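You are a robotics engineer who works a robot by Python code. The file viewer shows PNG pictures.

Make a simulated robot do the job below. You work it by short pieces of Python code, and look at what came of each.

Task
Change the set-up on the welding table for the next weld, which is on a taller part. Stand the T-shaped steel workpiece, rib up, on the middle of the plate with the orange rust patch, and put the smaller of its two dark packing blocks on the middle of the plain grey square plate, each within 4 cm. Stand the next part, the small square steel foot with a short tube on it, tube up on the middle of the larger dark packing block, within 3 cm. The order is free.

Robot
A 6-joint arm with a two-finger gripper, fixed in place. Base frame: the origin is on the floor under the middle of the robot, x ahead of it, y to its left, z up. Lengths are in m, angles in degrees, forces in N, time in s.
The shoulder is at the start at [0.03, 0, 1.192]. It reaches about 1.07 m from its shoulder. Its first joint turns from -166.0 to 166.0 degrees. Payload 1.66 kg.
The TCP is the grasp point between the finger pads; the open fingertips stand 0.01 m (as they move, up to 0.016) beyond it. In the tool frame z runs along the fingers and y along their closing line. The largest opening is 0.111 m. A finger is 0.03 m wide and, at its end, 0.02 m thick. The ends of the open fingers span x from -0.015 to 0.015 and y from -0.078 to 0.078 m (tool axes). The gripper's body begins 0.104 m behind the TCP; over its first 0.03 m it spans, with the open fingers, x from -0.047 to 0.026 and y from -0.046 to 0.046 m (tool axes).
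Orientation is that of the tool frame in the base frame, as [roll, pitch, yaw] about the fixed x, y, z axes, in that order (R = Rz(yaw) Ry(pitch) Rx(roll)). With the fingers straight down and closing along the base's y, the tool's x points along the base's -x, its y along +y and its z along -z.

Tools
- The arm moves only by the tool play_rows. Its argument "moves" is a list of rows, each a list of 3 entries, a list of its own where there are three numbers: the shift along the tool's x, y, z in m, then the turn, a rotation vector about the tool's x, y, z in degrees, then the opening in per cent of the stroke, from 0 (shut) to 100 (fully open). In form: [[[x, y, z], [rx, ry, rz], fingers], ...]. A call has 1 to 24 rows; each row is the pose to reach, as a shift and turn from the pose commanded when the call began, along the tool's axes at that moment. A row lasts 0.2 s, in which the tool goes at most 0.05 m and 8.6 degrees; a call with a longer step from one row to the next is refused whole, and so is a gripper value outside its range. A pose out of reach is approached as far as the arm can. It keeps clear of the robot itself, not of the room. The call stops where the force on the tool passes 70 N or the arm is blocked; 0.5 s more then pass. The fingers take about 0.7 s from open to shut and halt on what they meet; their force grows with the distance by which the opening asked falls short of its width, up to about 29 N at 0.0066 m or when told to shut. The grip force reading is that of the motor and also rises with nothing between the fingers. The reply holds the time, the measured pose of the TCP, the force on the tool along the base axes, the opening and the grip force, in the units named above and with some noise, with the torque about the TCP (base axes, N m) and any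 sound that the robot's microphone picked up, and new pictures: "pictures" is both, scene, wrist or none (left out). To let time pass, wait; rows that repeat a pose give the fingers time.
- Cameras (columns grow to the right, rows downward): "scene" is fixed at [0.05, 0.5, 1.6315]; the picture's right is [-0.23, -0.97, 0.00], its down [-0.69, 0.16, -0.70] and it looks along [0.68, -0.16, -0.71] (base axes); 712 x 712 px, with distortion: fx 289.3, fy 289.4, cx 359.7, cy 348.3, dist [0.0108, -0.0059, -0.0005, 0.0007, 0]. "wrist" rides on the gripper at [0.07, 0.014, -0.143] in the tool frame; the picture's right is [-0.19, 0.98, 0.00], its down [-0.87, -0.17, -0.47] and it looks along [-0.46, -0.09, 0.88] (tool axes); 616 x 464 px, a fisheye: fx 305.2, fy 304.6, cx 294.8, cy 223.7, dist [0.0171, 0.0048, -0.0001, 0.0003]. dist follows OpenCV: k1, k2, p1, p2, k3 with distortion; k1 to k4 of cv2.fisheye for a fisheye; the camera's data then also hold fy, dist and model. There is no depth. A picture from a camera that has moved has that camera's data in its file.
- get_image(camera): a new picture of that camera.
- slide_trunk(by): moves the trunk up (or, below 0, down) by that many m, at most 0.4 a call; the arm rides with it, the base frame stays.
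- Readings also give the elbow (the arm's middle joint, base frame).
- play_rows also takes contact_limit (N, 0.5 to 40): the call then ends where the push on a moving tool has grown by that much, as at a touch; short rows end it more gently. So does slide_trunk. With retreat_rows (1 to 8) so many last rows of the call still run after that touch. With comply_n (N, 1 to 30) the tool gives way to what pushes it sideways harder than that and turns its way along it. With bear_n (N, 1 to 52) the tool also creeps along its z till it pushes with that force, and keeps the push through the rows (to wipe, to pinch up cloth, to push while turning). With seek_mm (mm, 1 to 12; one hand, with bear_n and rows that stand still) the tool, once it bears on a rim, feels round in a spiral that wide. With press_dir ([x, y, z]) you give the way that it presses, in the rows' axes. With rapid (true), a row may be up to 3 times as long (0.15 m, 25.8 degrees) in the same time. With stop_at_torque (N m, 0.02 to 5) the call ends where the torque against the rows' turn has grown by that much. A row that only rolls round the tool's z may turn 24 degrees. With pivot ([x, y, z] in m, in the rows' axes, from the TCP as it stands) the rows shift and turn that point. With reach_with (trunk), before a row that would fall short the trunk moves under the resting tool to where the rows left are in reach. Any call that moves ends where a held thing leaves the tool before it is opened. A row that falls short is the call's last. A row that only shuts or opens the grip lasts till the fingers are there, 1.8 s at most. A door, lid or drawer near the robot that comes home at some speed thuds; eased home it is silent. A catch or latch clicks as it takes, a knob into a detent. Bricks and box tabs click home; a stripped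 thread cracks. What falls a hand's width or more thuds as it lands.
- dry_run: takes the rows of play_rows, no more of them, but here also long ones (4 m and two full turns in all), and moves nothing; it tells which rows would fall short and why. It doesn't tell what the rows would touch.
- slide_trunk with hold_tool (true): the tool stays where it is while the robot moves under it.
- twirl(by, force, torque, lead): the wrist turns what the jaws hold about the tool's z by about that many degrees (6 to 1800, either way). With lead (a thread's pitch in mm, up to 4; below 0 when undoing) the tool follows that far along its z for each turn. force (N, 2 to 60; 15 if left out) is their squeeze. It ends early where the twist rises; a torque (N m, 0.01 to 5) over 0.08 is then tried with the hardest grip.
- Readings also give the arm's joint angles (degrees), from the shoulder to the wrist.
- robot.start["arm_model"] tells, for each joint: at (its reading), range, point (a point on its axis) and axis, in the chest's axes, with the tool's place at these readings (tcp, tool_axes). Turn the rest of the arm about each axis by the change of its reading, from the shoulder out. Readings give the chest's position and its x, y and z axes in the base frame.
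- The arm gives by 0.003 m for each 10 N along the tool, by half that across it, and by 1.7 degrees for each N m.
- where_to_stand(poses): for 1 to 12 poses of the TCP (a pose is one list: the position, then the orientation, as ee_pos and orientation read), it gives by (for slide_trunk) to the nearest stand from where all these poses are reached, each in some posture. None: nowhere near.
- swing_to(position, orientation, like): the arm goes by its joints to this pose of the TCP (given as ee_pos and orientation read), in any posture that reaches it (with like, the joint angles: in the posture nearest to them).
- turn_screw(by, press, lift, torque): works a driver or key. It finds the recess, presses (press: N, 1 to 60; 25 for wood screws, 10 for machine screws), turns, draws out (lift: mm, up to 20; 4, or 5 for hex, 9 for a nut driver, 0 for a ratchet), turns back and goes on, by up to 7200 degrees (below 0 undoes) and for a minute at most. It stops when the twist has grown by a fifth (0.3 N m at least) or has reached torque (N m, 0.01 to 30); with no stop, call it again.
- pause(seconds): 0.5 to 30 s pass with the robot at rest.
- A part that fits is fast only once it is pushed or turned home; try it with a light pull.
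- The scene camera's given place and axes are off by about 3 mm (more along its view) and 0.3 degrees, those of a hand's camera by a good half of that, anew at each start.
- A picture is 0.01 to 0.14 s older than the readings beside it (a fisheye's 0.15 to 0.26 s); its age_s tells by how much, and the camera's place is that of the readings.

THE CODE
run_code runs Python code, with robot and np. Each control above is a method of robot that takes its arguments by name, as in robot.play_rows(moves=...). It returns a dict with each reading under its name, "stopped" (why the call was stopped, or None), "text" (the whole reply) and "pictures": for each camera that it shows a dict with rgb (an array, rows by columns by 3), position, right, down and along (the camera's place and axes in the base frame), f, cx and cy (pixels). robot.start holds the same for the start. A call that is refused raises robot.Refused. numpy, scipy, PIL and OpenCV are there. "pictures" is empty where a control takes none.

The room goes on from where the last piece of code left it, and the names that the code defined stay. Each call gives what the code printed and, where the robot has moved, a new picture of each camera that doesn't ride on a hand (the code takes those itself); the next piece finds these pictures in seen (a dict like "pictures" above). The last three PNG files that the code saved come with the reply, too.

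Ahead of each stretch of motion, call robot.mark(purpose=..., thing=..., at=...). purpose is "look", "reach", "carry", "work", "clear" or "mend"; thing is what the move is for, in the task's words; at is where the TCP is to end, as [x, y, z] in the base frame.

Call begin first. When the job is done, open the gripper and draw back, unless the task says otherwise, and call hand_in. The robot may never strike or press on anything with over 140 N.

Request:
begin()

```text
The code runs in /workdir/runs/start0.
time_s: 0.0
ee_pos: [0.4969, -0.0203, 1.2277]
orientation: [-179.9, 0.0, 180.0]
ft_force: [0.5, 0.2, 0.5]
wrist_torque: [-0.01, 0.0, -0.01]
finger_gap: 0.1109
grip_force: 0.2
joint angles: [2.5, 4.9, 0.0, 104.5, 0.0, 90.0, -2.5]
elbow: [0.0627, 0.0007, 1.5664]
trunk travel left (down, up): [-0.189, 0.401]
chest position: [0.0003, 0.0001, 1.192]
chest axes: [[1.0, 0.0004, 0.0], [-0.0004, 1.0, 0.0], [0.0, 0.0, 1.0]]
at 0 s; pictures: scene
```

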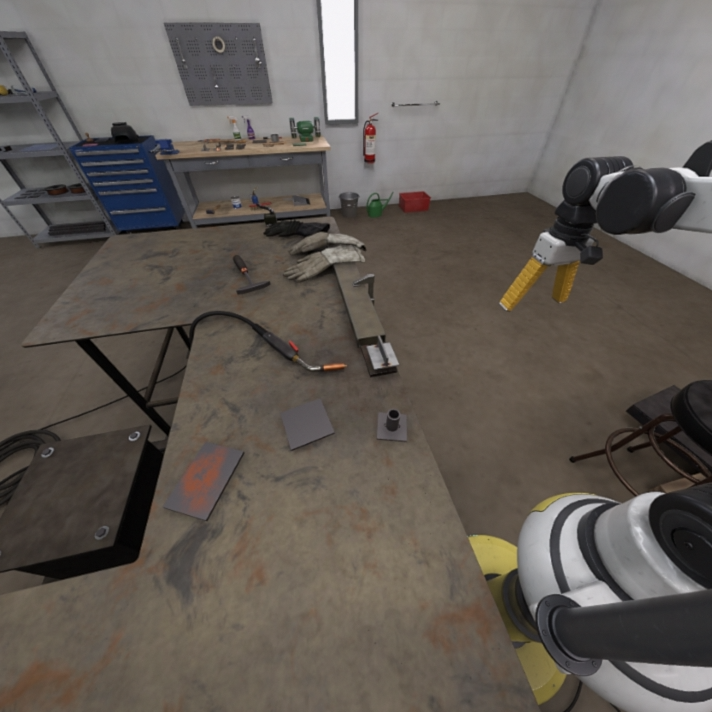

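```python
from PIL import Image
import cv2, json
print(robot.start.keys())
print(robot.start['text'])
print(robot.start['arm_model'])
s=robot.get_image(camera='scene'); w=robot.get_image(camera='wrist')
print(s.keys())
S0=s['pictures']['scene']; W0=w['pictures']['wrist']
for P in (S0,W0): print({k:v for k,v in P.items() if k!='rgb'})
def crop(P,box,k,name):
    im=Image.fromarray(P['rgb'].astype(np.uint8)).crop(box); im=im.resize((im.width*k,im.height*k),Image.BICUBIC); im.save(name)
crop(S0,(320,250,440,460),5,'a.png')
crop(S0,(150,290,450,540),4,'b.png')
Image.fromarray(W0['rgb']).save('w.png')
```

```text
dict_keys(['stopped', 'text', 'time_s', 'ee_pos', 'orientation', 'ft_force', 'wrist_torque', 'finger_gap', 'grip_force', 'joint angles', 'elbow', 'trunk travel left (down, up)', 'chest position', 'chest axes', 'pictures', 'arm_model'])
time_s: 0.0
ee_pos: [0.4969, -0.0203, 1.2277]
orientation: [-179.9, 0.0, 180.0]
ft_force: [0.5, 0.2, 0.5]
wrist_torque: [-0.01, 0.0, -0.01]
finger_gap: 0.1109
grip_force: 0.2
joint angles: [2.5, 4.9, 0.0, 104.5, 0.0, 90.0, -2.5]
elbow: [0.0627, 0.0007, 1.5664]
trunk travel left (down, up): [-0.189, 0.401]
chest position: [0.0003, 0.0001, 1.192]
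chest axes: [[1.0, 0.0004, 0.0], [-0.0004, 1.0, 0.0], [0.0, 0.0, 1.0]]
{'at': [2.48, 4.9, 0.0, 104.47, 0.0, 90.0, -2.5], 'range': [[-164.0, 164.0], [-52.0, 84.0], [0.0, 0.0], [28.0, 167.0], [-164.0, 164.0], [-115.0, 115.0], [-172.0, 172.0]], 'point': [[0.03, 0.0, -0.1675], [0.03, 0.0, 0.0], [0.0396, -0.0004, 0.1119], [0.062, -0.0014, 0.373], [0.3963, -0.0159, 0.2867], [0.4962, -0.0202, 0.2867], [0.4962, -0.0202, 0.2217]], 'axis': [[0.0, 0.0, -1.0], [0.0, 0.0, 0.0], [0.0, 0.0, 0.0], [0.0, 0.0, 0.0], [0.9991, -0.0432, 0.0], [0.0432, 0.9991, 0.0], [0.0, -0.0001, -1.0]], 'slides': [False, False, False, False, False, False, False], 'tcp': [0.4962, -0.0202, 0.0368], 'tool_axes': [[-1.0, -0.0004, 0.0], [-0.0004, 1.0, -0.0001], [0.0, -0.0001, -1.0]]}
dict_keys(['stopped', 'text', 'taken', 'pictures'])
{'position': array([0.05  , 0.5   , 1.6315]), 'right': array([-0.2263, -0.9741,  0.    ]), 'down': array([-0.6942,  0.1613, -0.7015]), 'along': array([ 0.6833, -0.1587, -0.7127]), 'f': 289.3, 'cx': 359.7, 'cy': 348.3, 'fy': 289.4, 'dist': array([ 0.0108, -0.0059, -0.0005,  0.0007,  0.    ]), 'model': 'radial', 'age_s': 0.041}
{'position': array([ 0.4258, -0.0074,  1.3711]), 'right': array([1.891e-01, 9.820e-01, 7.000e-04]), 'down': array([ 0.8652, -0.167 ,  0.4727]), 'along': array([ 0.4643, -0.0889, -0.8812]), 'f': 305.2, 'cx': 294.8, 'cy': 223.7, 'fy': 304.6, 'dist': array([ 0.0171,  0.0048, -0.0001,  0.0003]), 'model': 'fisheye', 'age_s': 0.192}
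at 0 s; pictures: a.png, b.png, w.png
```

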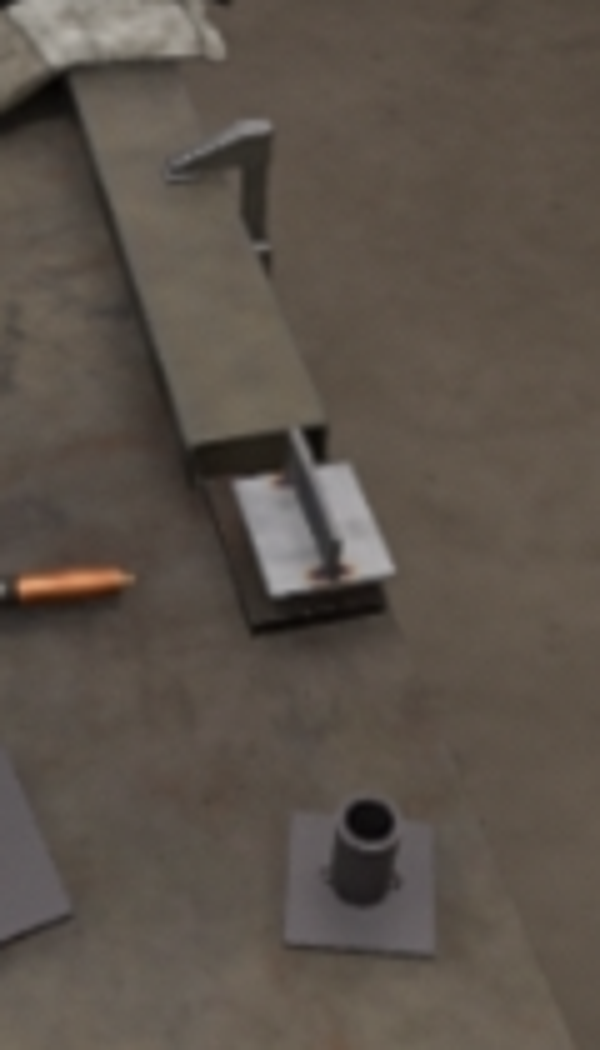

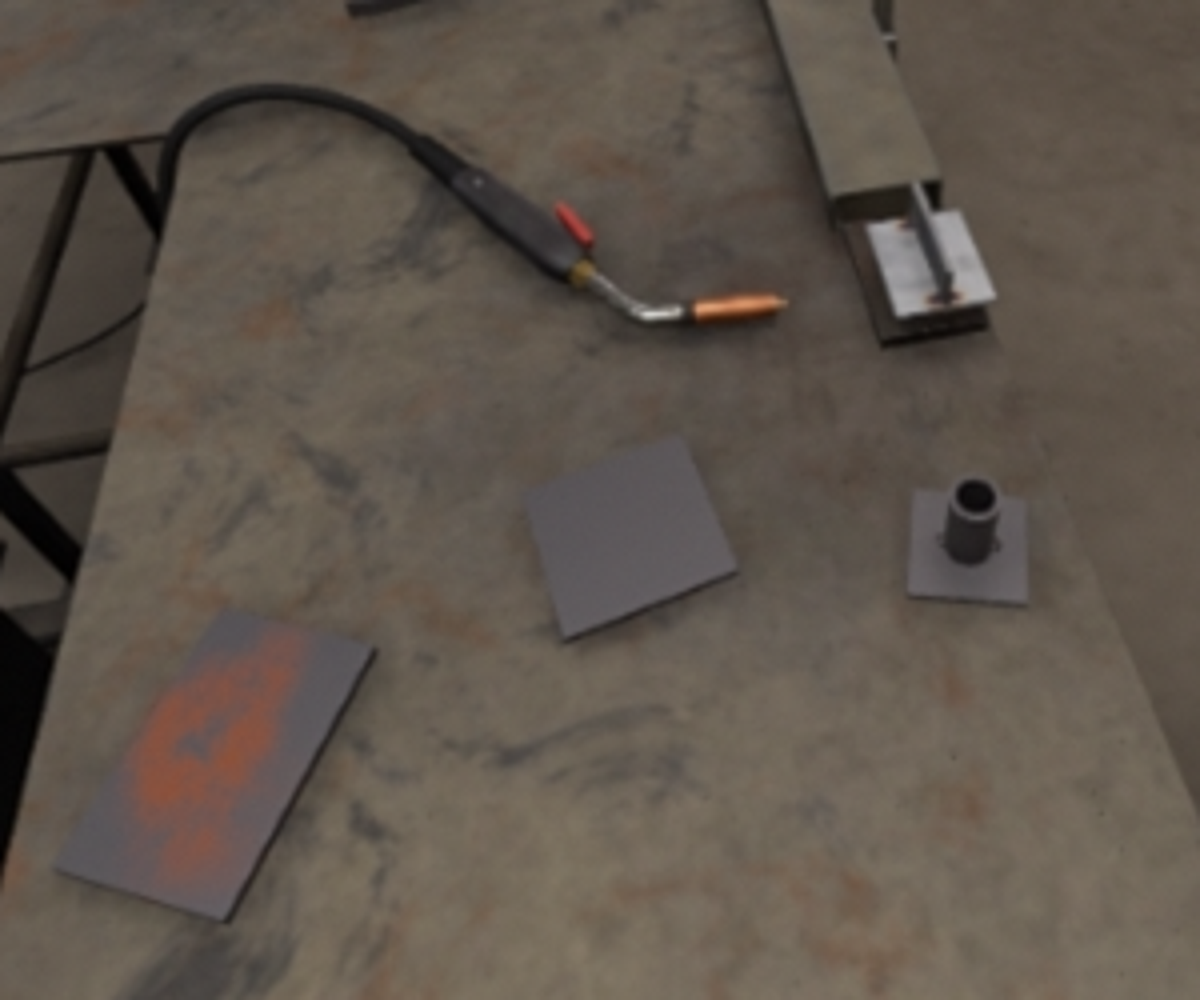

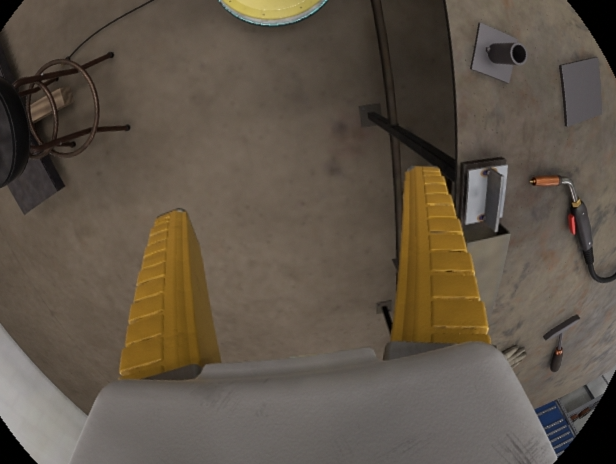

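```python
def avg(cam,n=6):
    Ps=[robot.get_image(camera=cam)['pictures'][cam] for i in range(n)]
    P=dict(Ps[-1]); P['rgb']=np.mean([p['rgb'].astype(float) for p in Ps],0); return P
S0=avg('scene'); W0=avg('wrist')
from PIL import ImageDraw
def crop(P,box,k,name,gamma=1.0,pts=None,grid=10):
    a=(255*(np.clip(P['rgb'],0,255)/255.)**gamma).astype(np.uint8)
    im=Image.fromarray(a).crop(box); im=im.resize((im.width*k,im.height*k),Image.BICUBIC)
    d=ImageDraw.Draw(im)
    if grid:
        for u in range((box[0]//grid+1)*grid,box[2],grid):
            x=(u-box[0]+.5)*k; d.line([x,0,x,6],fill=(255,255,0)); d.text((x-8,8),str(u),fill=(255,255,0))
        for v in range((box[1]//grid+1)*grid,box[3],grid):
            y=(v-box[1]+.5)*k; d.line([0,y,6,y],fill=(255,255,0)); d.text((8,y-5),str(v),fill=(255,255,0))
    if pts is not None:
        for p in pts:
            x=(p[0]-box[0]+.5)*k;y=(p[1]-box[1]+.5)*k; d.ellipse([x-2,y-2,x+2,y+2],fill=(0,255,0))
    im.save(name)
crop(S0,(345,320,415,390),14,'a.png',0.65)
crop(W0,(445,145,535,245),11,'b.png',0.65)
crop(W0,(460,10,616,140),7,'w.png',0.8)
```

```text
at 0 s; pictures: a.png, b.png, w.png
```

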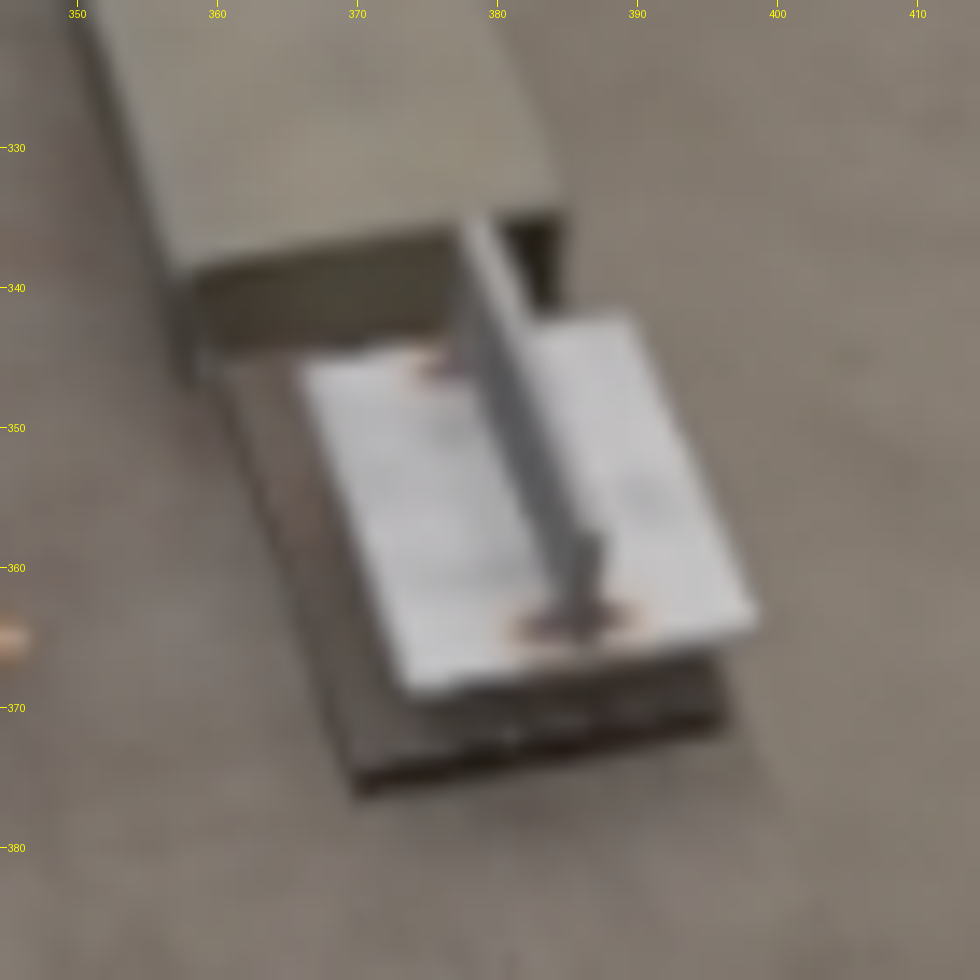

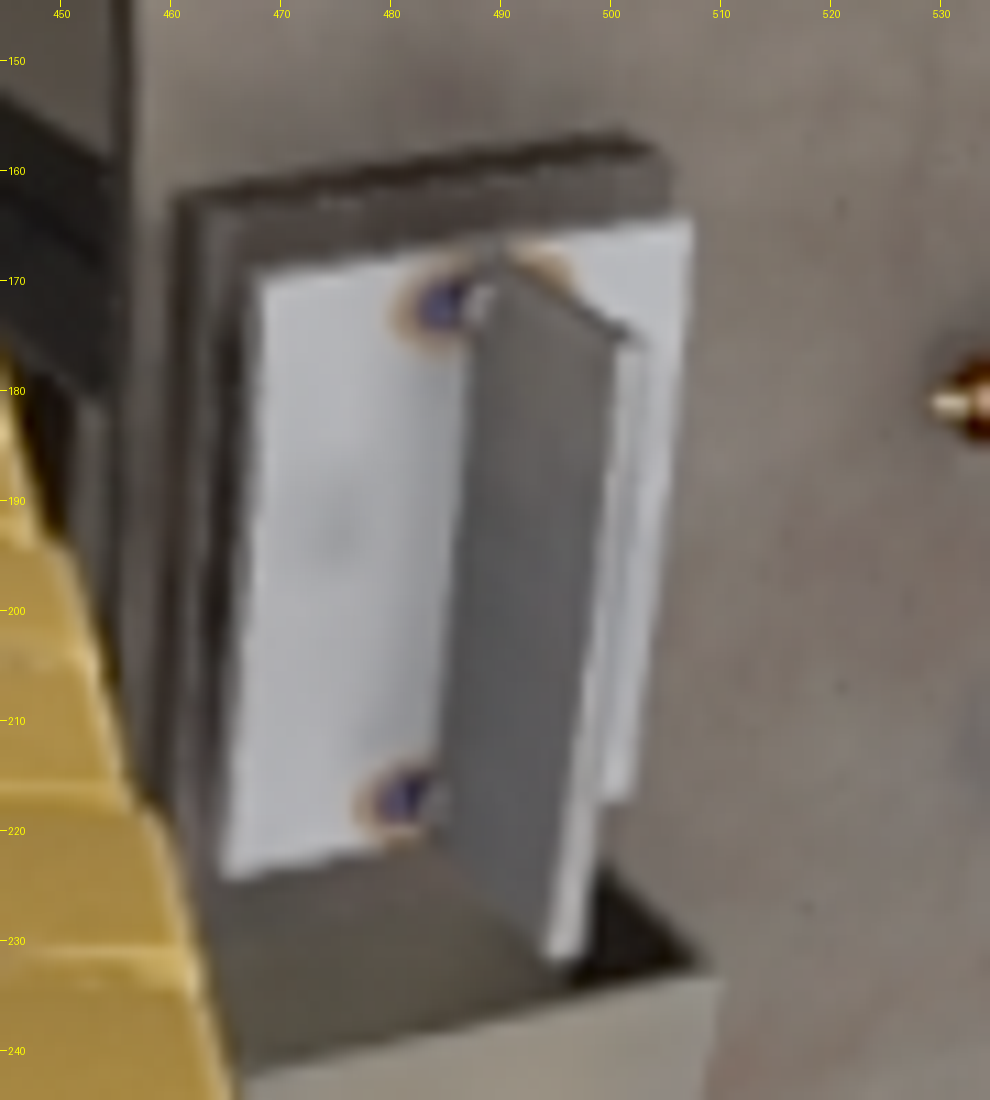

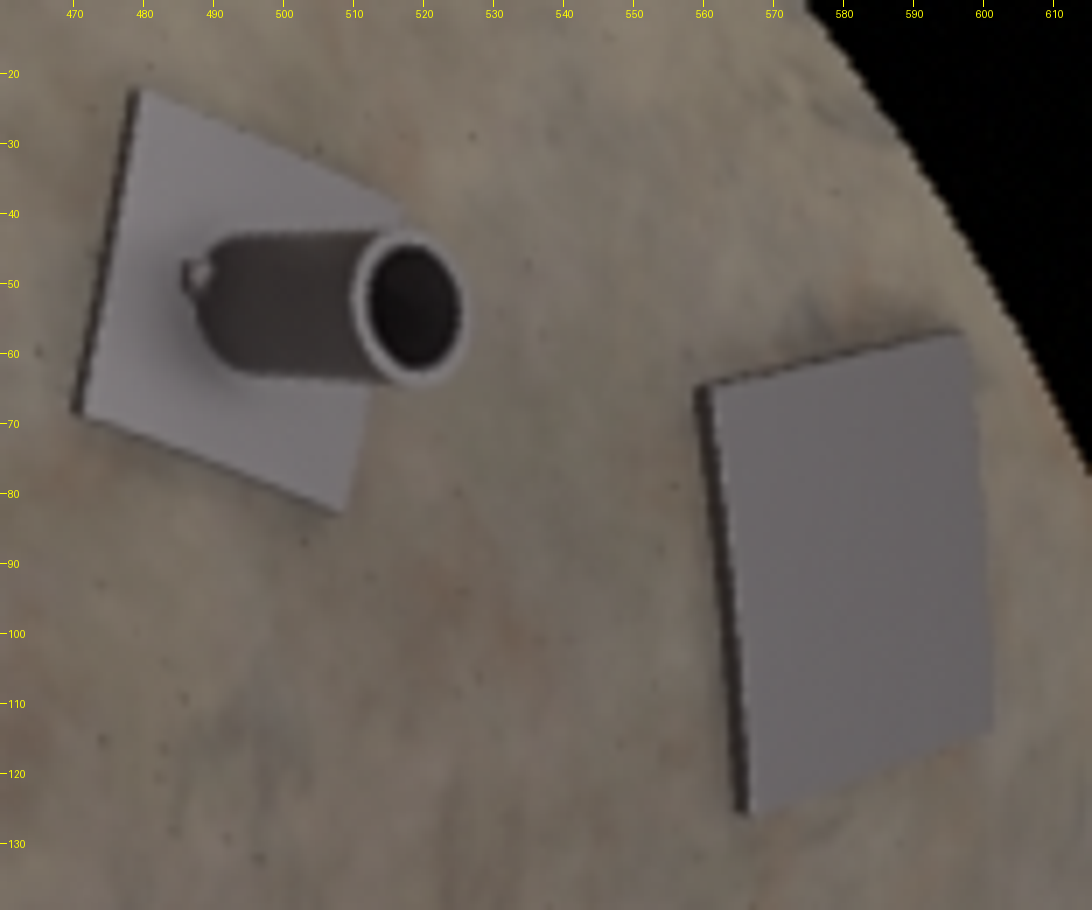

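```python
crop(S0,(365,395,420,450),16,'a.png',0.8)
crop(S0,(270,390,345,460),13,'b.png',0.8)
crop(S0,(155,435,255,530),10,'w.png',0.8)
```

```text
at 0 s; pictures: a.png, b.png, w.png
```

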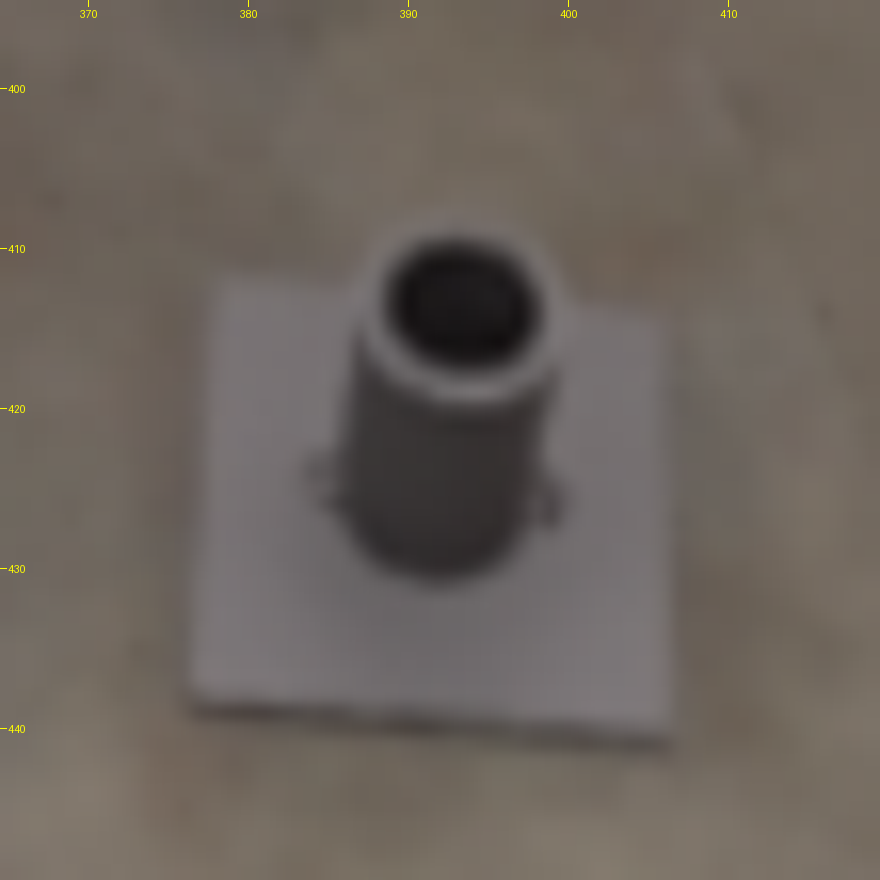

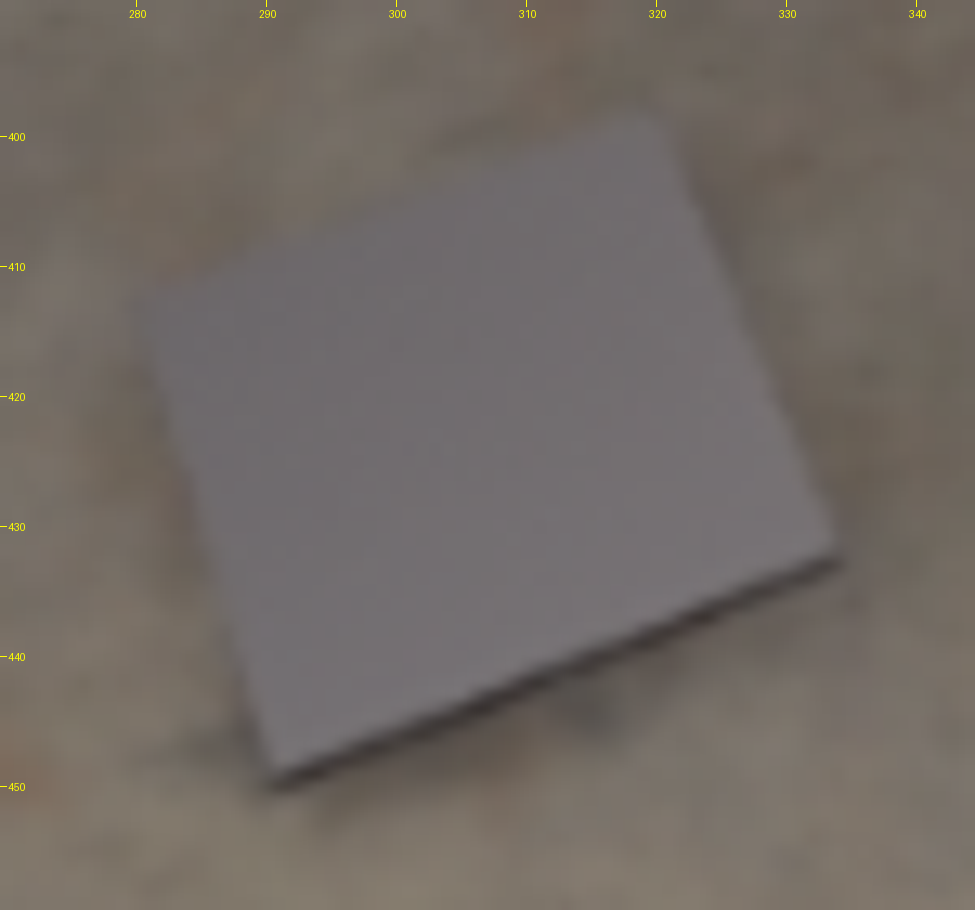

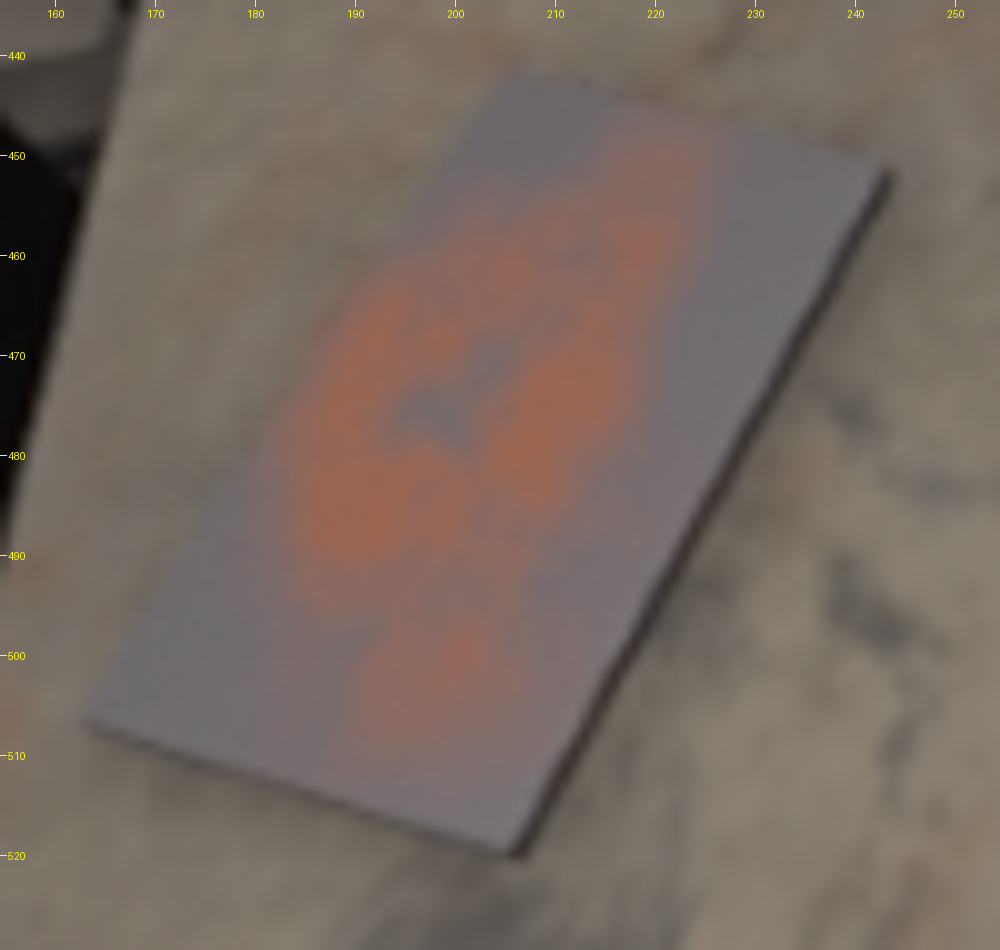

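```python
np.set_printoptions(precision=4,suppress=True)
def KK(P): return np.array([[P['f'],0,P['cx']],[0,P['fy'],P['cy']],[0,0,1.]])
def RR(P): return np.array([P['right'],P['down'],P['along']]).T
def ray(P,uv):
    p=np.array(uv,float).reshape(1,1,2)
    if P['model']=='fisheye': q=cv2.fisheye.undistortPoints(p,KK(P),np.array(P['dist'],float))
    else: q=cv2.undistortPoints(p,KK(P),np.array(P['dist'],float))
    d=RR(P)@np.array([*q.ravel(),1]); return np.array(P['position']),d/np.linalg.norm(d)
def proj(P,X):
    X=np.atleast_2d(X); c=((X-P['position'])@RR(P)).reshape(-1,1,3)
    if P['model']=='fisheye': q,_=cv2.fisheye.projectPoints(c,np.zeros(3),np.zeros(3),KK(P),np.array(P['dist'],float))
    else: q,_=cv2.projectPoints(c,np.zeros(3),np.zeros(3),KK(P),np.array(P['dist'],float))
    return q.reshape(-1,2)
def tri(*obs):
    A=np.zeros((3,3));b=np.zeros(3);rs=[]
    for P,uv in obs:
        o,d=ray(P,uv);M=np.eye(3)-np.outer(d,d);A+=M;b+=M@o;rs.append((o,M))
    X=np.linalg.solve(A,b); return X,[round(float(np.linalg.norm(M@(X-o))),4) for o,M in rs]
def onz(P,uv,z):
    o,d=ray(P,uv); return o+d*(z-o[2])/d[2]
def px(box,k,x,y): return (box[0]+x/k-.5,box[1]+y/k-.5)
sa=lambda x,y:px((345,320),14,x,y); wa=lambda x,y:px((445,145),11,x,y); wb=lambda x,y:px((460,10),7,x,y)
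sf=lambda x,y:px((365,395),16,x,y); sg=lambda x,y:px((270,390),13,x,y); sr=lambda x,y:px((155,435),10,x,y)
pairs={'T near-left':(sa(403,692),wa(692,222)),'T near-right':(sa(760,618),wa(260,283)),'T far-left':(sa(298,368),wa(628,802)),'T far-right':(sa(630,312),wa(226,880)),
'rib near top':(sa(588,533),wa(631,347)),'rib far top':(sa(474,218),wa(563,959)),
'big near-left top':(sa(352,772),wa(668,153)),'big near-right top':(sa(728,705),wa(203,212)),
'tube top':(sf(463,304),wb(414,307)),'foot nr':(sf(676,730),wb(141,88)),'foot fr':(sf(666,315),wb(84,412)),'foot fl':(sf(212,272),wb(343,512)),
'grey nr':(sg(842,548),wb(711,388)),'grey fr':(sg(657,101),wb(750,817)),'grey nl':(sg(272,778),wb(966,334)),'grey fl':(sg(137,300),wb(995,732)),
'beam top left':(sa(175,270),wa(722,975))}
for n,(a,b) in pairs.items(): print(n,*tri((S0,a),(W0,b)))
```

```text
T near-left [0.6086 0.3261 0.9452] [0.0018, 0.0018]
T near-right [0.6081 0.243  0.9482] [0.0026, 0.0026]
T far-left [0.7104 0.325  0.947 ] [0.002, 0.002]
T far-right [0.7085 0.2429 0.9492] [0.0022, 0.0022]
rib near top [0.6097 0.2856 0.9854] [0.0022, 0.0022]
rib far top [0.7085 0.284  0.9889] [0.002, 0.002]
big near-left top [0.606  0.3376 0.9229] [0.0022, 0.0022]
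big near-right top [0.6068 0.2482 0.9209] [0.0027, 0.0027]
tube top [0.4235 0.322  0.9776] [0.0024, 0.0024]
foot nr [0.3733 0.2959 0.9174] [0.0026, 0.0026]
foot fr [0.4482 0.2715 0.9172] [0.0022, 0.0022]
foot fl [0.4738 0.347  0.9171] [0.0031, 0.0031]
grey nr [0.4392 0.4783 0.9191] [0.0027, 0.0027]
grey fr [0.5572 0.5008 0.9195] [0.0034, 0.0034]
grey nl [0.4166 0.5964 0.918 ] [0.0023, 0.0023]
grey fl [0.5332 0.6185 0.9189] [0.0018, 0.0018]
beam top left [0.7449 0.3475 0.953 ] [0.0014, 0.0014]
at 0 s; pictures: none, as the robot has not moved
```

```python
R=np.array([onz(S0,sr(*p),0.918) for p in [(518,62),(888,168),(511,850),(80,718)]]);print(R,R.mean(0))
for i in range(4):
    d=R[(i+1)%4]-R[i];print(np.linalg.norm(d),np.degrees(np.arctan2(d[1],d[0])))
G=np.array([onz(S0,sg(*p),0.918) for p in [(842,548),(657,101),(137,300),(272,778)]]);print(G,G.mean(0))
for i in range(4):
    d=G[(i+1)%4]-G[i];print(np.linalg.norm(d),np.degrees(np.arctan2(d[1],d[0])))
print(onz(S0,sa(355,800),0.912),onz(S0,sa(728,738),0.912),onz(S0,sa(215,385),0.912))
print(robot.where_to_stand(poses=[[0.66,0.285,0.96,180,0,180],[0.66,0.285,0.93,180,0,180],[0.66,0.285,1.1,180,0,180],[*R.mean(0)[:2],0.94,180,0,160],[*R.mean(0)[:2],1.05,180,0,160],[*G.mean(0)[:2],0.93,180,0,191],[0.4235,0.322,0.95,180,0,162]])['text'])
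```

```text
[[0.4933 0.8112 0.918 ]
 [0.4412 0.7151 0.918 ]
 [0.2995 0.7876 0.918 ]
 [0.3493 0.8855 0.918 ]] [0.3958 0.7999 0.918 ]
0.10926994599947103 -118.49832850818359
0.15916769145509993 152.91380134992454
0.1098017995743526 63.05046477878029
0.16212340588719862 -27.285778362268655
[[0.4426 0.4792 0.918 ]
 [0.5622 0.5018 0.918 ]
 [0.5359 0.6193 0.918 ]
 [0.4191 0.5974 0.918 ]] [0.49   0.5495 0.918 ]
0.12171733585217259 10.703735960804176
0.12039303266324713 102.61084728141465
0.11889044810341412 -169.37202707088753
0.1204893309188714 -78.73532716871506
[0.6093 0.3369 0.912 ] [0.6075 0.2486 0.912 ] [0.7459 0.3378 0.912 ]
by: None
at 0 s; pictures: scene
```

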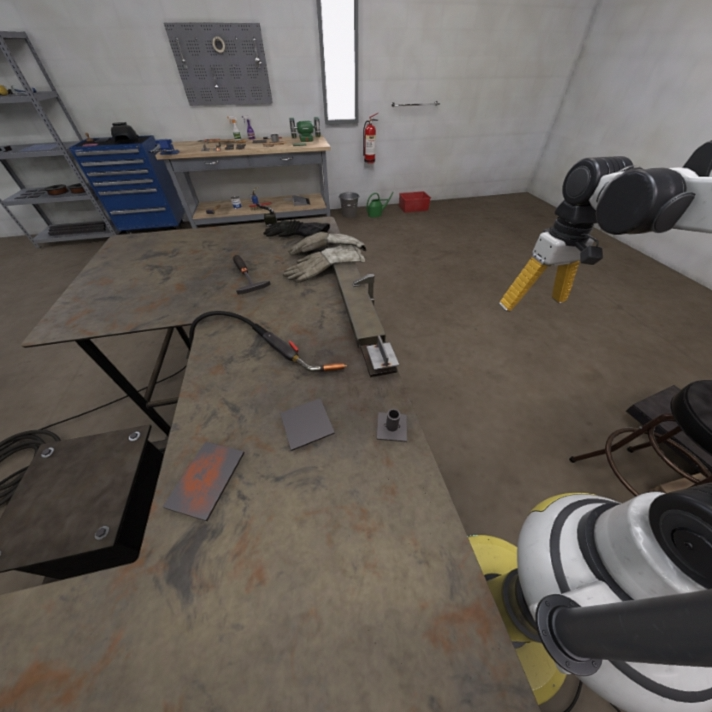

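```python
RC=R.mean(0);GC=G.mean(0)
for p in [[0.66,0.285,0.96,180,0,180],[0.66,0.285,0.93,180,0,180],[0.66,0.285,1.1,180,0,180],[*GC[:2],0.93,180,0,191],[0.4235,0.322,0.95,180,0,162]]+[[*RC[:2],z,180,0,y] for z in (0.94,1.0,1.05) for y in (153,180,243,333)]:
    print(np.array(p),robot.where_to_stand(poses=[[float(a) for a in p]])['text'])
from scipy.spatial.transform import Rotation as Rot, Slerp
def Rm(o): return Rot.from_euler('xyz',o,degrees=True)
def down(yaw): return Rm([180,0,180+yaw])
cur={'p':np.array(robot.start['ee_pos']),'R':Rm(robot.start['orientation']),'g':100}
def row(p,Rr,g):
    return [[float(a) for a in cur['R'].inv().apply(np.array(p)-cur['p'])],[float(a) for a in (cur['R'].inv()*Rr).as_rotvec(degrees=True)],float(g)]
print(robot.dry_run(moves=[row([0.66,0.285,1.05],down(0),50),row([0.66,0.285,0.96],down(0),50),row([0.66,0.285,1.05],down(0),50),row([*RC[:2],1.0],down(-27),50),row([*RC[:2],0.94],down(-27),50)])['text'])
```

```text
[  0.66    0.285   0.96  180.      0.    180.   ] by: 0.0
[  0.66    0.285   0.93  180.      0.    180.   ] by: 0.0
[  0.66    0.285   1.1   180.      0.    180.   ] by: 0.1
[  0.49     0.5495   0.93   180.       0.     191.    ] by: 0.0
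[  0.4235   0.322    0.95   180.       0.     162.    ] by: 0.0
[  0.3958   0.7999   0.94   180.       0.     153.    ] by: None
[  0.3958   0.7999   0.94   180.       0.     180.    ] by: None
[  0.3958   0.7999   0.94   180.       0.     243.    ] by: None
[  0.3958   0.7999   0.94   180.       0.     333.    ] by: None
[  0.3958   0.7999   1.     180.       0.     153.    ] by: None
[  0.3958   0.7999   1.     180.       0.     180.    ] by: None
[  0.3958   0.7999   1.     180.       0.     243.    ] by: None
[  0.3958   0.7999   1.     180.       0.     333.    ] by: None
[  0.3958   0.7999   1.05   180.       0.     153.    ] by: None
[  0.3958   0.7999   1.05   180.       0.     180.    ] by: None
[  0.3958   0.7999   1.05   180.       0.     243.    ] by: None
[  0.3958   0.7999   1.05   180.       0.     333.    ] by: None
would fall short: row 4, 5 (row 4: joint 2 at its end (1 is at the shoulder); short by 0.105 m and 5.0 degrees; no clear posture reaches the last pose from here; it does with the tool turned by [27.0, -14.0, 0.0] degrees about the base axes; with reach_with the robot looks for a place from which the rows are in reach)
at 0 s; pictures: scene
```

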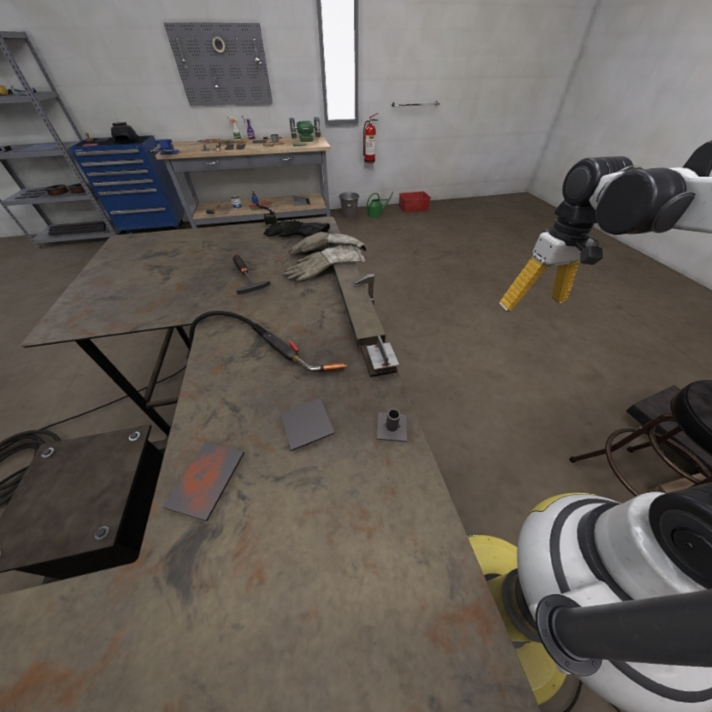

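```python
def ori(yaw,tilt=0): return Rot.from_euler('z',yaw,degrees=True)*Rot.from_euler('y',-tilt,degrees=True)*down(0)
print(ori(0,30).as_matrix())
for t in (24,28,32,36,40):
    print(t,robot.dry_run(moves=[row([0.62,0.285,1.06],ori(0,t),50),row([0.66,0.285,0.97],ori(0,t),50),row([0.66,0.285,1.05],ori(0,t),50),row([0.55,0.58,1.05],ori(35,t),50),row([*RC[:2],1.0],ori(63,t),50),row([*RC[:2],0.94],ori(63,t),50)])['text'])
print(robot.dry_run(moves=[row([0.66,0.285,1.02],ori(0),50),row([0.66,0.285,0.93],ori(0),50),row([0.66,0.285,1.0],ori(0),50),row([*GC[:2],1.0],ori(11),50),row([*GC[:2],0.93],ori(11),50),row([.4235,.322,0.95],ori(-18),50),row([.68,.29,1.02],ori(0),50)])['text'])
```

```text
[[-0.866  0.     0.5  ]
 [ 0.     1.     0.   ]
 [-0.5    0.    -0.866]]
24 every row is in reach
28 every row is in reach
32 every row is in reach
36 every row is in reach
40 every row is in reach
every row is in reach
at 0 s; pictures: scene
```

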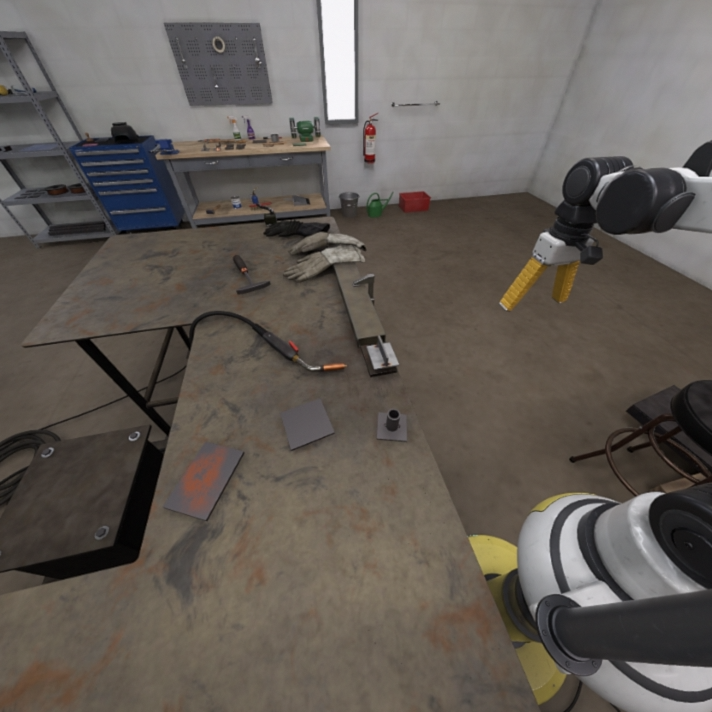

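```python
from scipy.interpolate import BSpline
def plan(wps,v=0.044,w=7.5,nmin=3):
    # wps: (pos,yaw,tilt,grip) control points of a smooth B-spline from the current command
    C=np.array([[*cur['p'],cur['yaw'],cur['tilt'],cur['g']]]+[[*p,y,t,g] for p,y,t,g in wps],float)
    n=len(C);k=min(2,n-1);kn=np.r_[[0]*k,np.linspace(0,1,n-k+1),[1]*k]
    D=BSpline(kn,C,k)(np.linspace(0,1,600));dd=np.diff(D,axis=0)
    c=np.r_[0,np.cumsum(np.maximum(np.linalg.norm(dd[:,:3],axis=1)/v,np.linalg.norm(dd[:,3:5],axis=1)/w)+1e-9)]
    N=nmin
    while True:
        sp=np.array([min(1,(i+.7)/2.7,(N-i-.3)/2.7) for i in range(N)])
        if sp.sum()>=c[-1]:break
        N+=1
    s=np.cumsum(sp)/sp.sum()*c[-1]
    return np.array([np.interp(s,c,D[:,j]) for j in range(6)]).T
def rows(Q): return [row(q[:3],ori(q[3],q[4]),np.clip(q[5],0,100)) for q in Q]
def play(Q,**kw):
    r=robot.play_rows(moves=rows(Q),**kw);q=Q[-1]
    cur.update(p=q[:3].copy(),R=ori(q[3],q[4]),yaw=q[3],tilt=q[4],g=q[5])
    if r['stopped']: cur['p']=np.array(r['ee_pos'])
    print(r['text']);return r
cur.update(yaw=0,tilt=0,R=down(0),p=np.array([0.4965,-0.0202,1.2285]))
Tg=np.array([0.659,0.285,0.971]);pre=Tg-0.075*ori(0,28).apply([0,0,1])
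Q=plan([([0.57,0.27,1.14],0,26,55),(pre,0,28,45)]);print(len(Q));d=robot.dry_run(moves=rows(Q))['text'];print(d)
if 'every row' in d:
    robot.mark(purpose='reach',thing='T-shaped steel workpiece',at=Tg.tolist())
    r=play(Q)
    W1=avg('wrist',4);crop(W1,(0,0,616,464),2,'w.png',0.8,grid=50)
```

```text
12
every row is in reach
time_s: 2.9
ee_pos: [0.622, 0.2857, 1.0358]
orientation: [-180.0, 27.9, 179.9]
ft_force: [0.8, -0.5, 0.3]
wrist_torque: [-0.01, 0.0, 0.02]
finger_gap: 0.0514
grip_force: 1.5
joint angles: [-31.0, 34.2, 0.0, 135.0, -15.3, 66.4, 34.4]
elbow: [0.2097, 0.1087, 1.4997]
joints allow a turn about the tool's z of: [130.0, -200.0]
trunk travel left (down, up): [-0.189, 0.401]
chest position: [0.0002, 0.0002, 1.192]
chest axes: [[1.0, 0.0, 0.0001], [0.0, 1.0, 0.0], [-0.0001, 0.0, 1.0]]
at 3 s; pictures: scene, w.png
```

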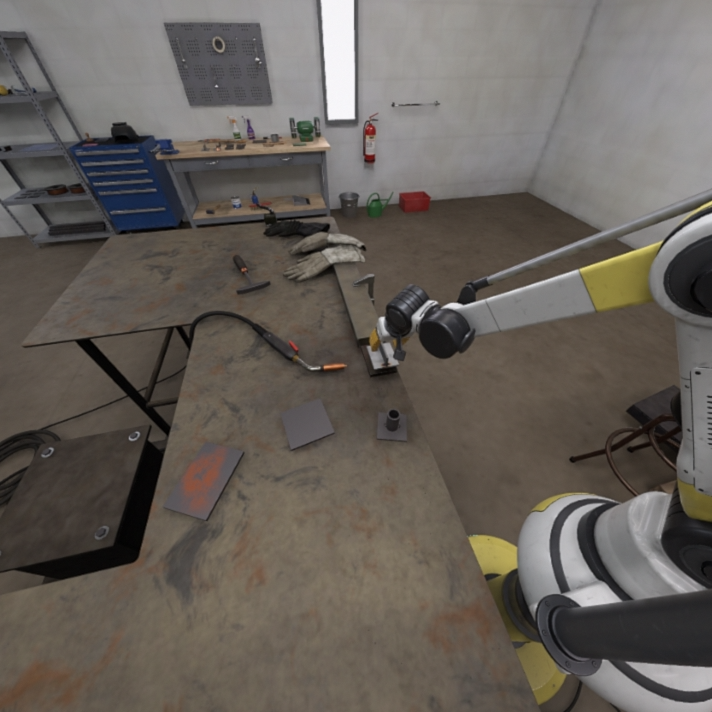

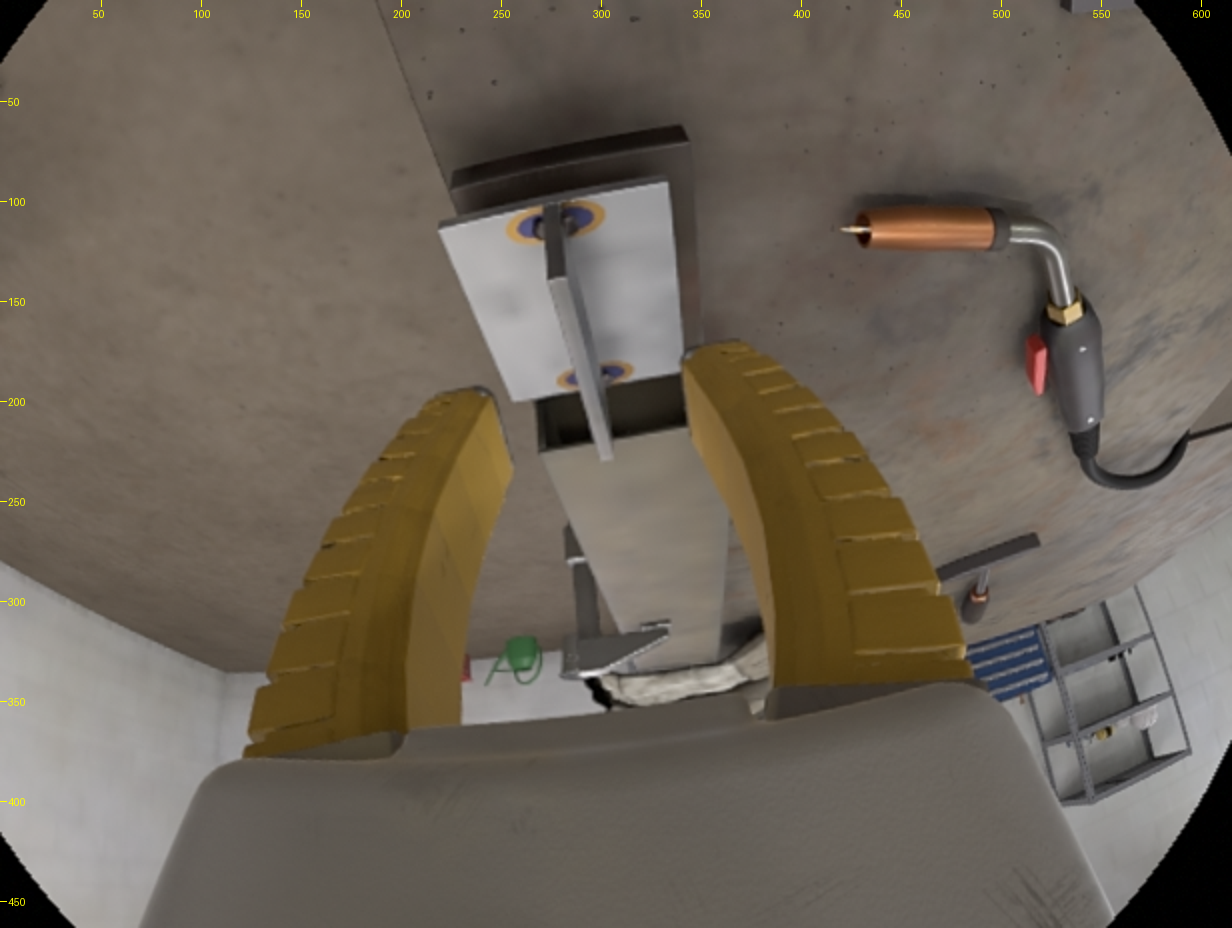

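```python
crop(W1,(205,50,365,240),6,'w.png',0.7)
```

```text
at 3 s; pictures: w.png
```

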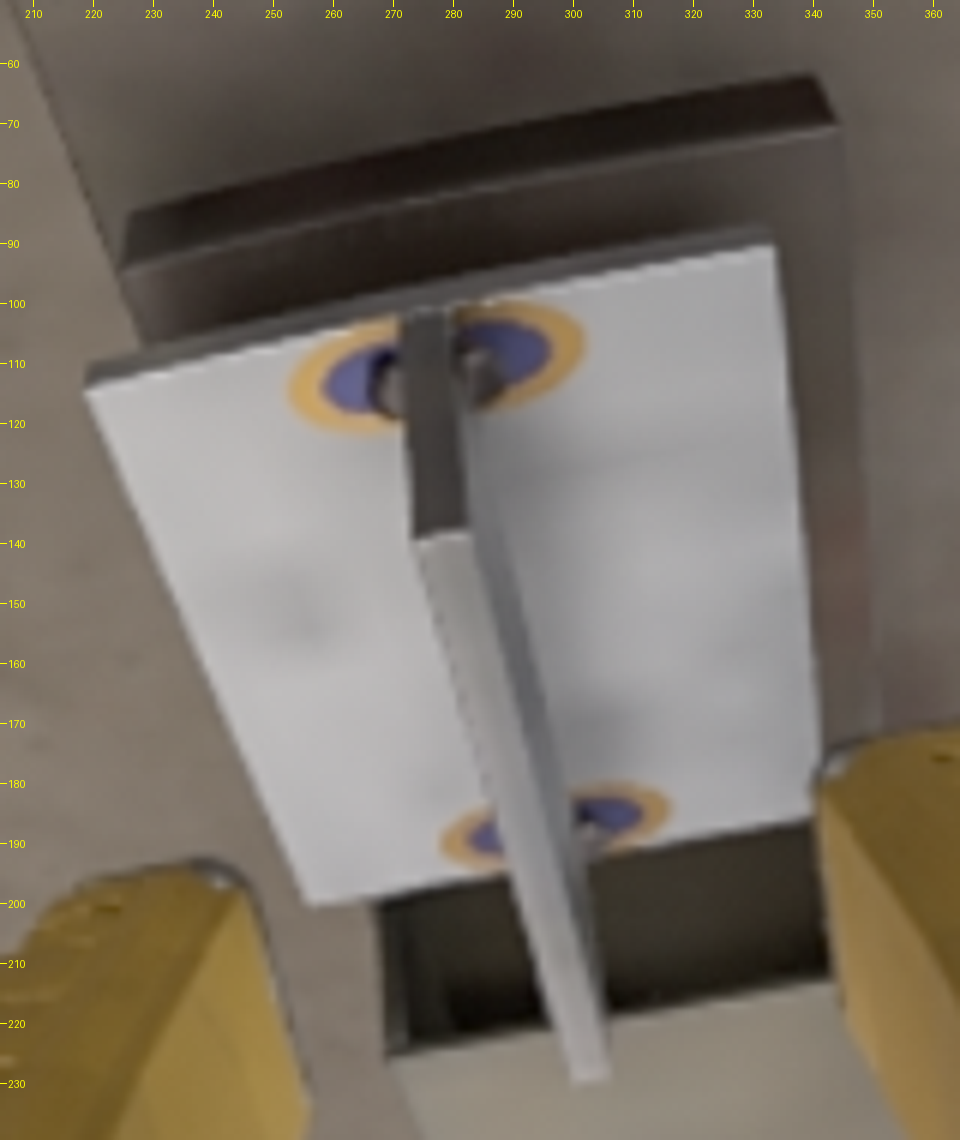

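```python
w1=lambda x,y:px((205,50),6,x,y)
o1={'T near-left':w1(775,244),'T near-right':w1(85,391),'T far-right':w1(307,908),'rib near top':w1(443,535),'rib far top':w1(592,1081),'big near-left top':w1(841,124),'big near-right top':w1(121,273)}
for n,c in o1.items():
    a,b=pairs[n];print(n,*tri((S0,a),(W0,b),(W1,c)),'| ww',*tri((W0,b),(W1,c)))
print(tri((W0,wa(622,130)),(W1,w1(815,72))),tri((W0,wa(172,196)),(W1,w1(131,213))))
```

```text
T near-left [0.6084 0.3249 0.9455] [0.0024, 0.0016, 0.0018] | ww [0.6059 0.3226 0.9485] [0.0004, 0.0004]
T near-right [0.6074 0.2424 0.9489] [0.0031, 0.0022, 0.0011] | ww [0.6061 0.2414 0.9487] [0.0007, 0.0007]
T far-right [0.7078 0.2422 0.9497] [0.0027, 0.0018, 0.0012] | ww [0.7058 0.2413 0.9502] [0.0004, 0.0004]
rib near top [0.609  0.2841 0.9866] [0.003, 0.002, 0.0021] | ww [0.6066 0.2821 0.9887] [0.0007, 0.0007]
rib far top [0.708  0.2831 0.9894] [0.0024, 0.0018, 0.0013] | ww [0.7054 0.2818 0.9905] [0.0005, 0.0005]
big near-left top [0.606 0.337 0.923] [0.0025, 0.0021, 0.0011] | ww [0.6041 0.3353 0.9246] [0.0009, 0.0009]
big near-right top [0.6059 0.2465 0.9233] [0.0037, 0.0027, 0.0027] | ww [0.6037 0.2444 0.9258] [0.0015, 0.0015]
(array([0.6038, 0.3351, 0.911 ]), [0.0004, 0.0004]) (array([0.6038, 0.2452, 0.913 ]), [0.0, 0.0])
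at 3 s; pictures: none, as the robot has not moved
```

```python
Tg=np.array([0.6555,0.282,0.9745])
robot.mark(purpose='reach',thing='T-shaped steel workpiece',at=Tg.tolist())
Q=plan([(Tg,0,28,35)],v=0.025)
q=Q[-1].copy();q[5]=0
r=play(np.vstack([Q,q]))
W2=avg('wrist',3);crop(W2,(0,0,616,464),2,'w.png',0.8,grid=50)
```

```text
time_s: 5.2
ee_pos: [0.654, 0.2823, 0.9764]
orientation: [-179.9, 28.0, 180.0]
ft_force: [-1.0, 0.2, 2.8]
wrist_torque: [-0.01, 0.06, -0.01]
finger_gap: 0.003
grip_force: 27.6
joint angles: [-29.2, 43.9, 0.0, 140.2, -14.6, 65.8, 32.5]
elbow: [0.2583, 0.1258, 1.4615]
joints allow a turn about the tool's z of: [140.0, -200.0]
trunk travel left (down, up): [-0.189, 0.401]
chest position: [0.0001, -0.0, 1.192]
chest axes: [[1.0, 0.0, 0.0001], [0.0, 1.0, 0.0001], [-0.0001, -0.0001, 1.0]]
at 5 s; pictures: scene, w.png
```

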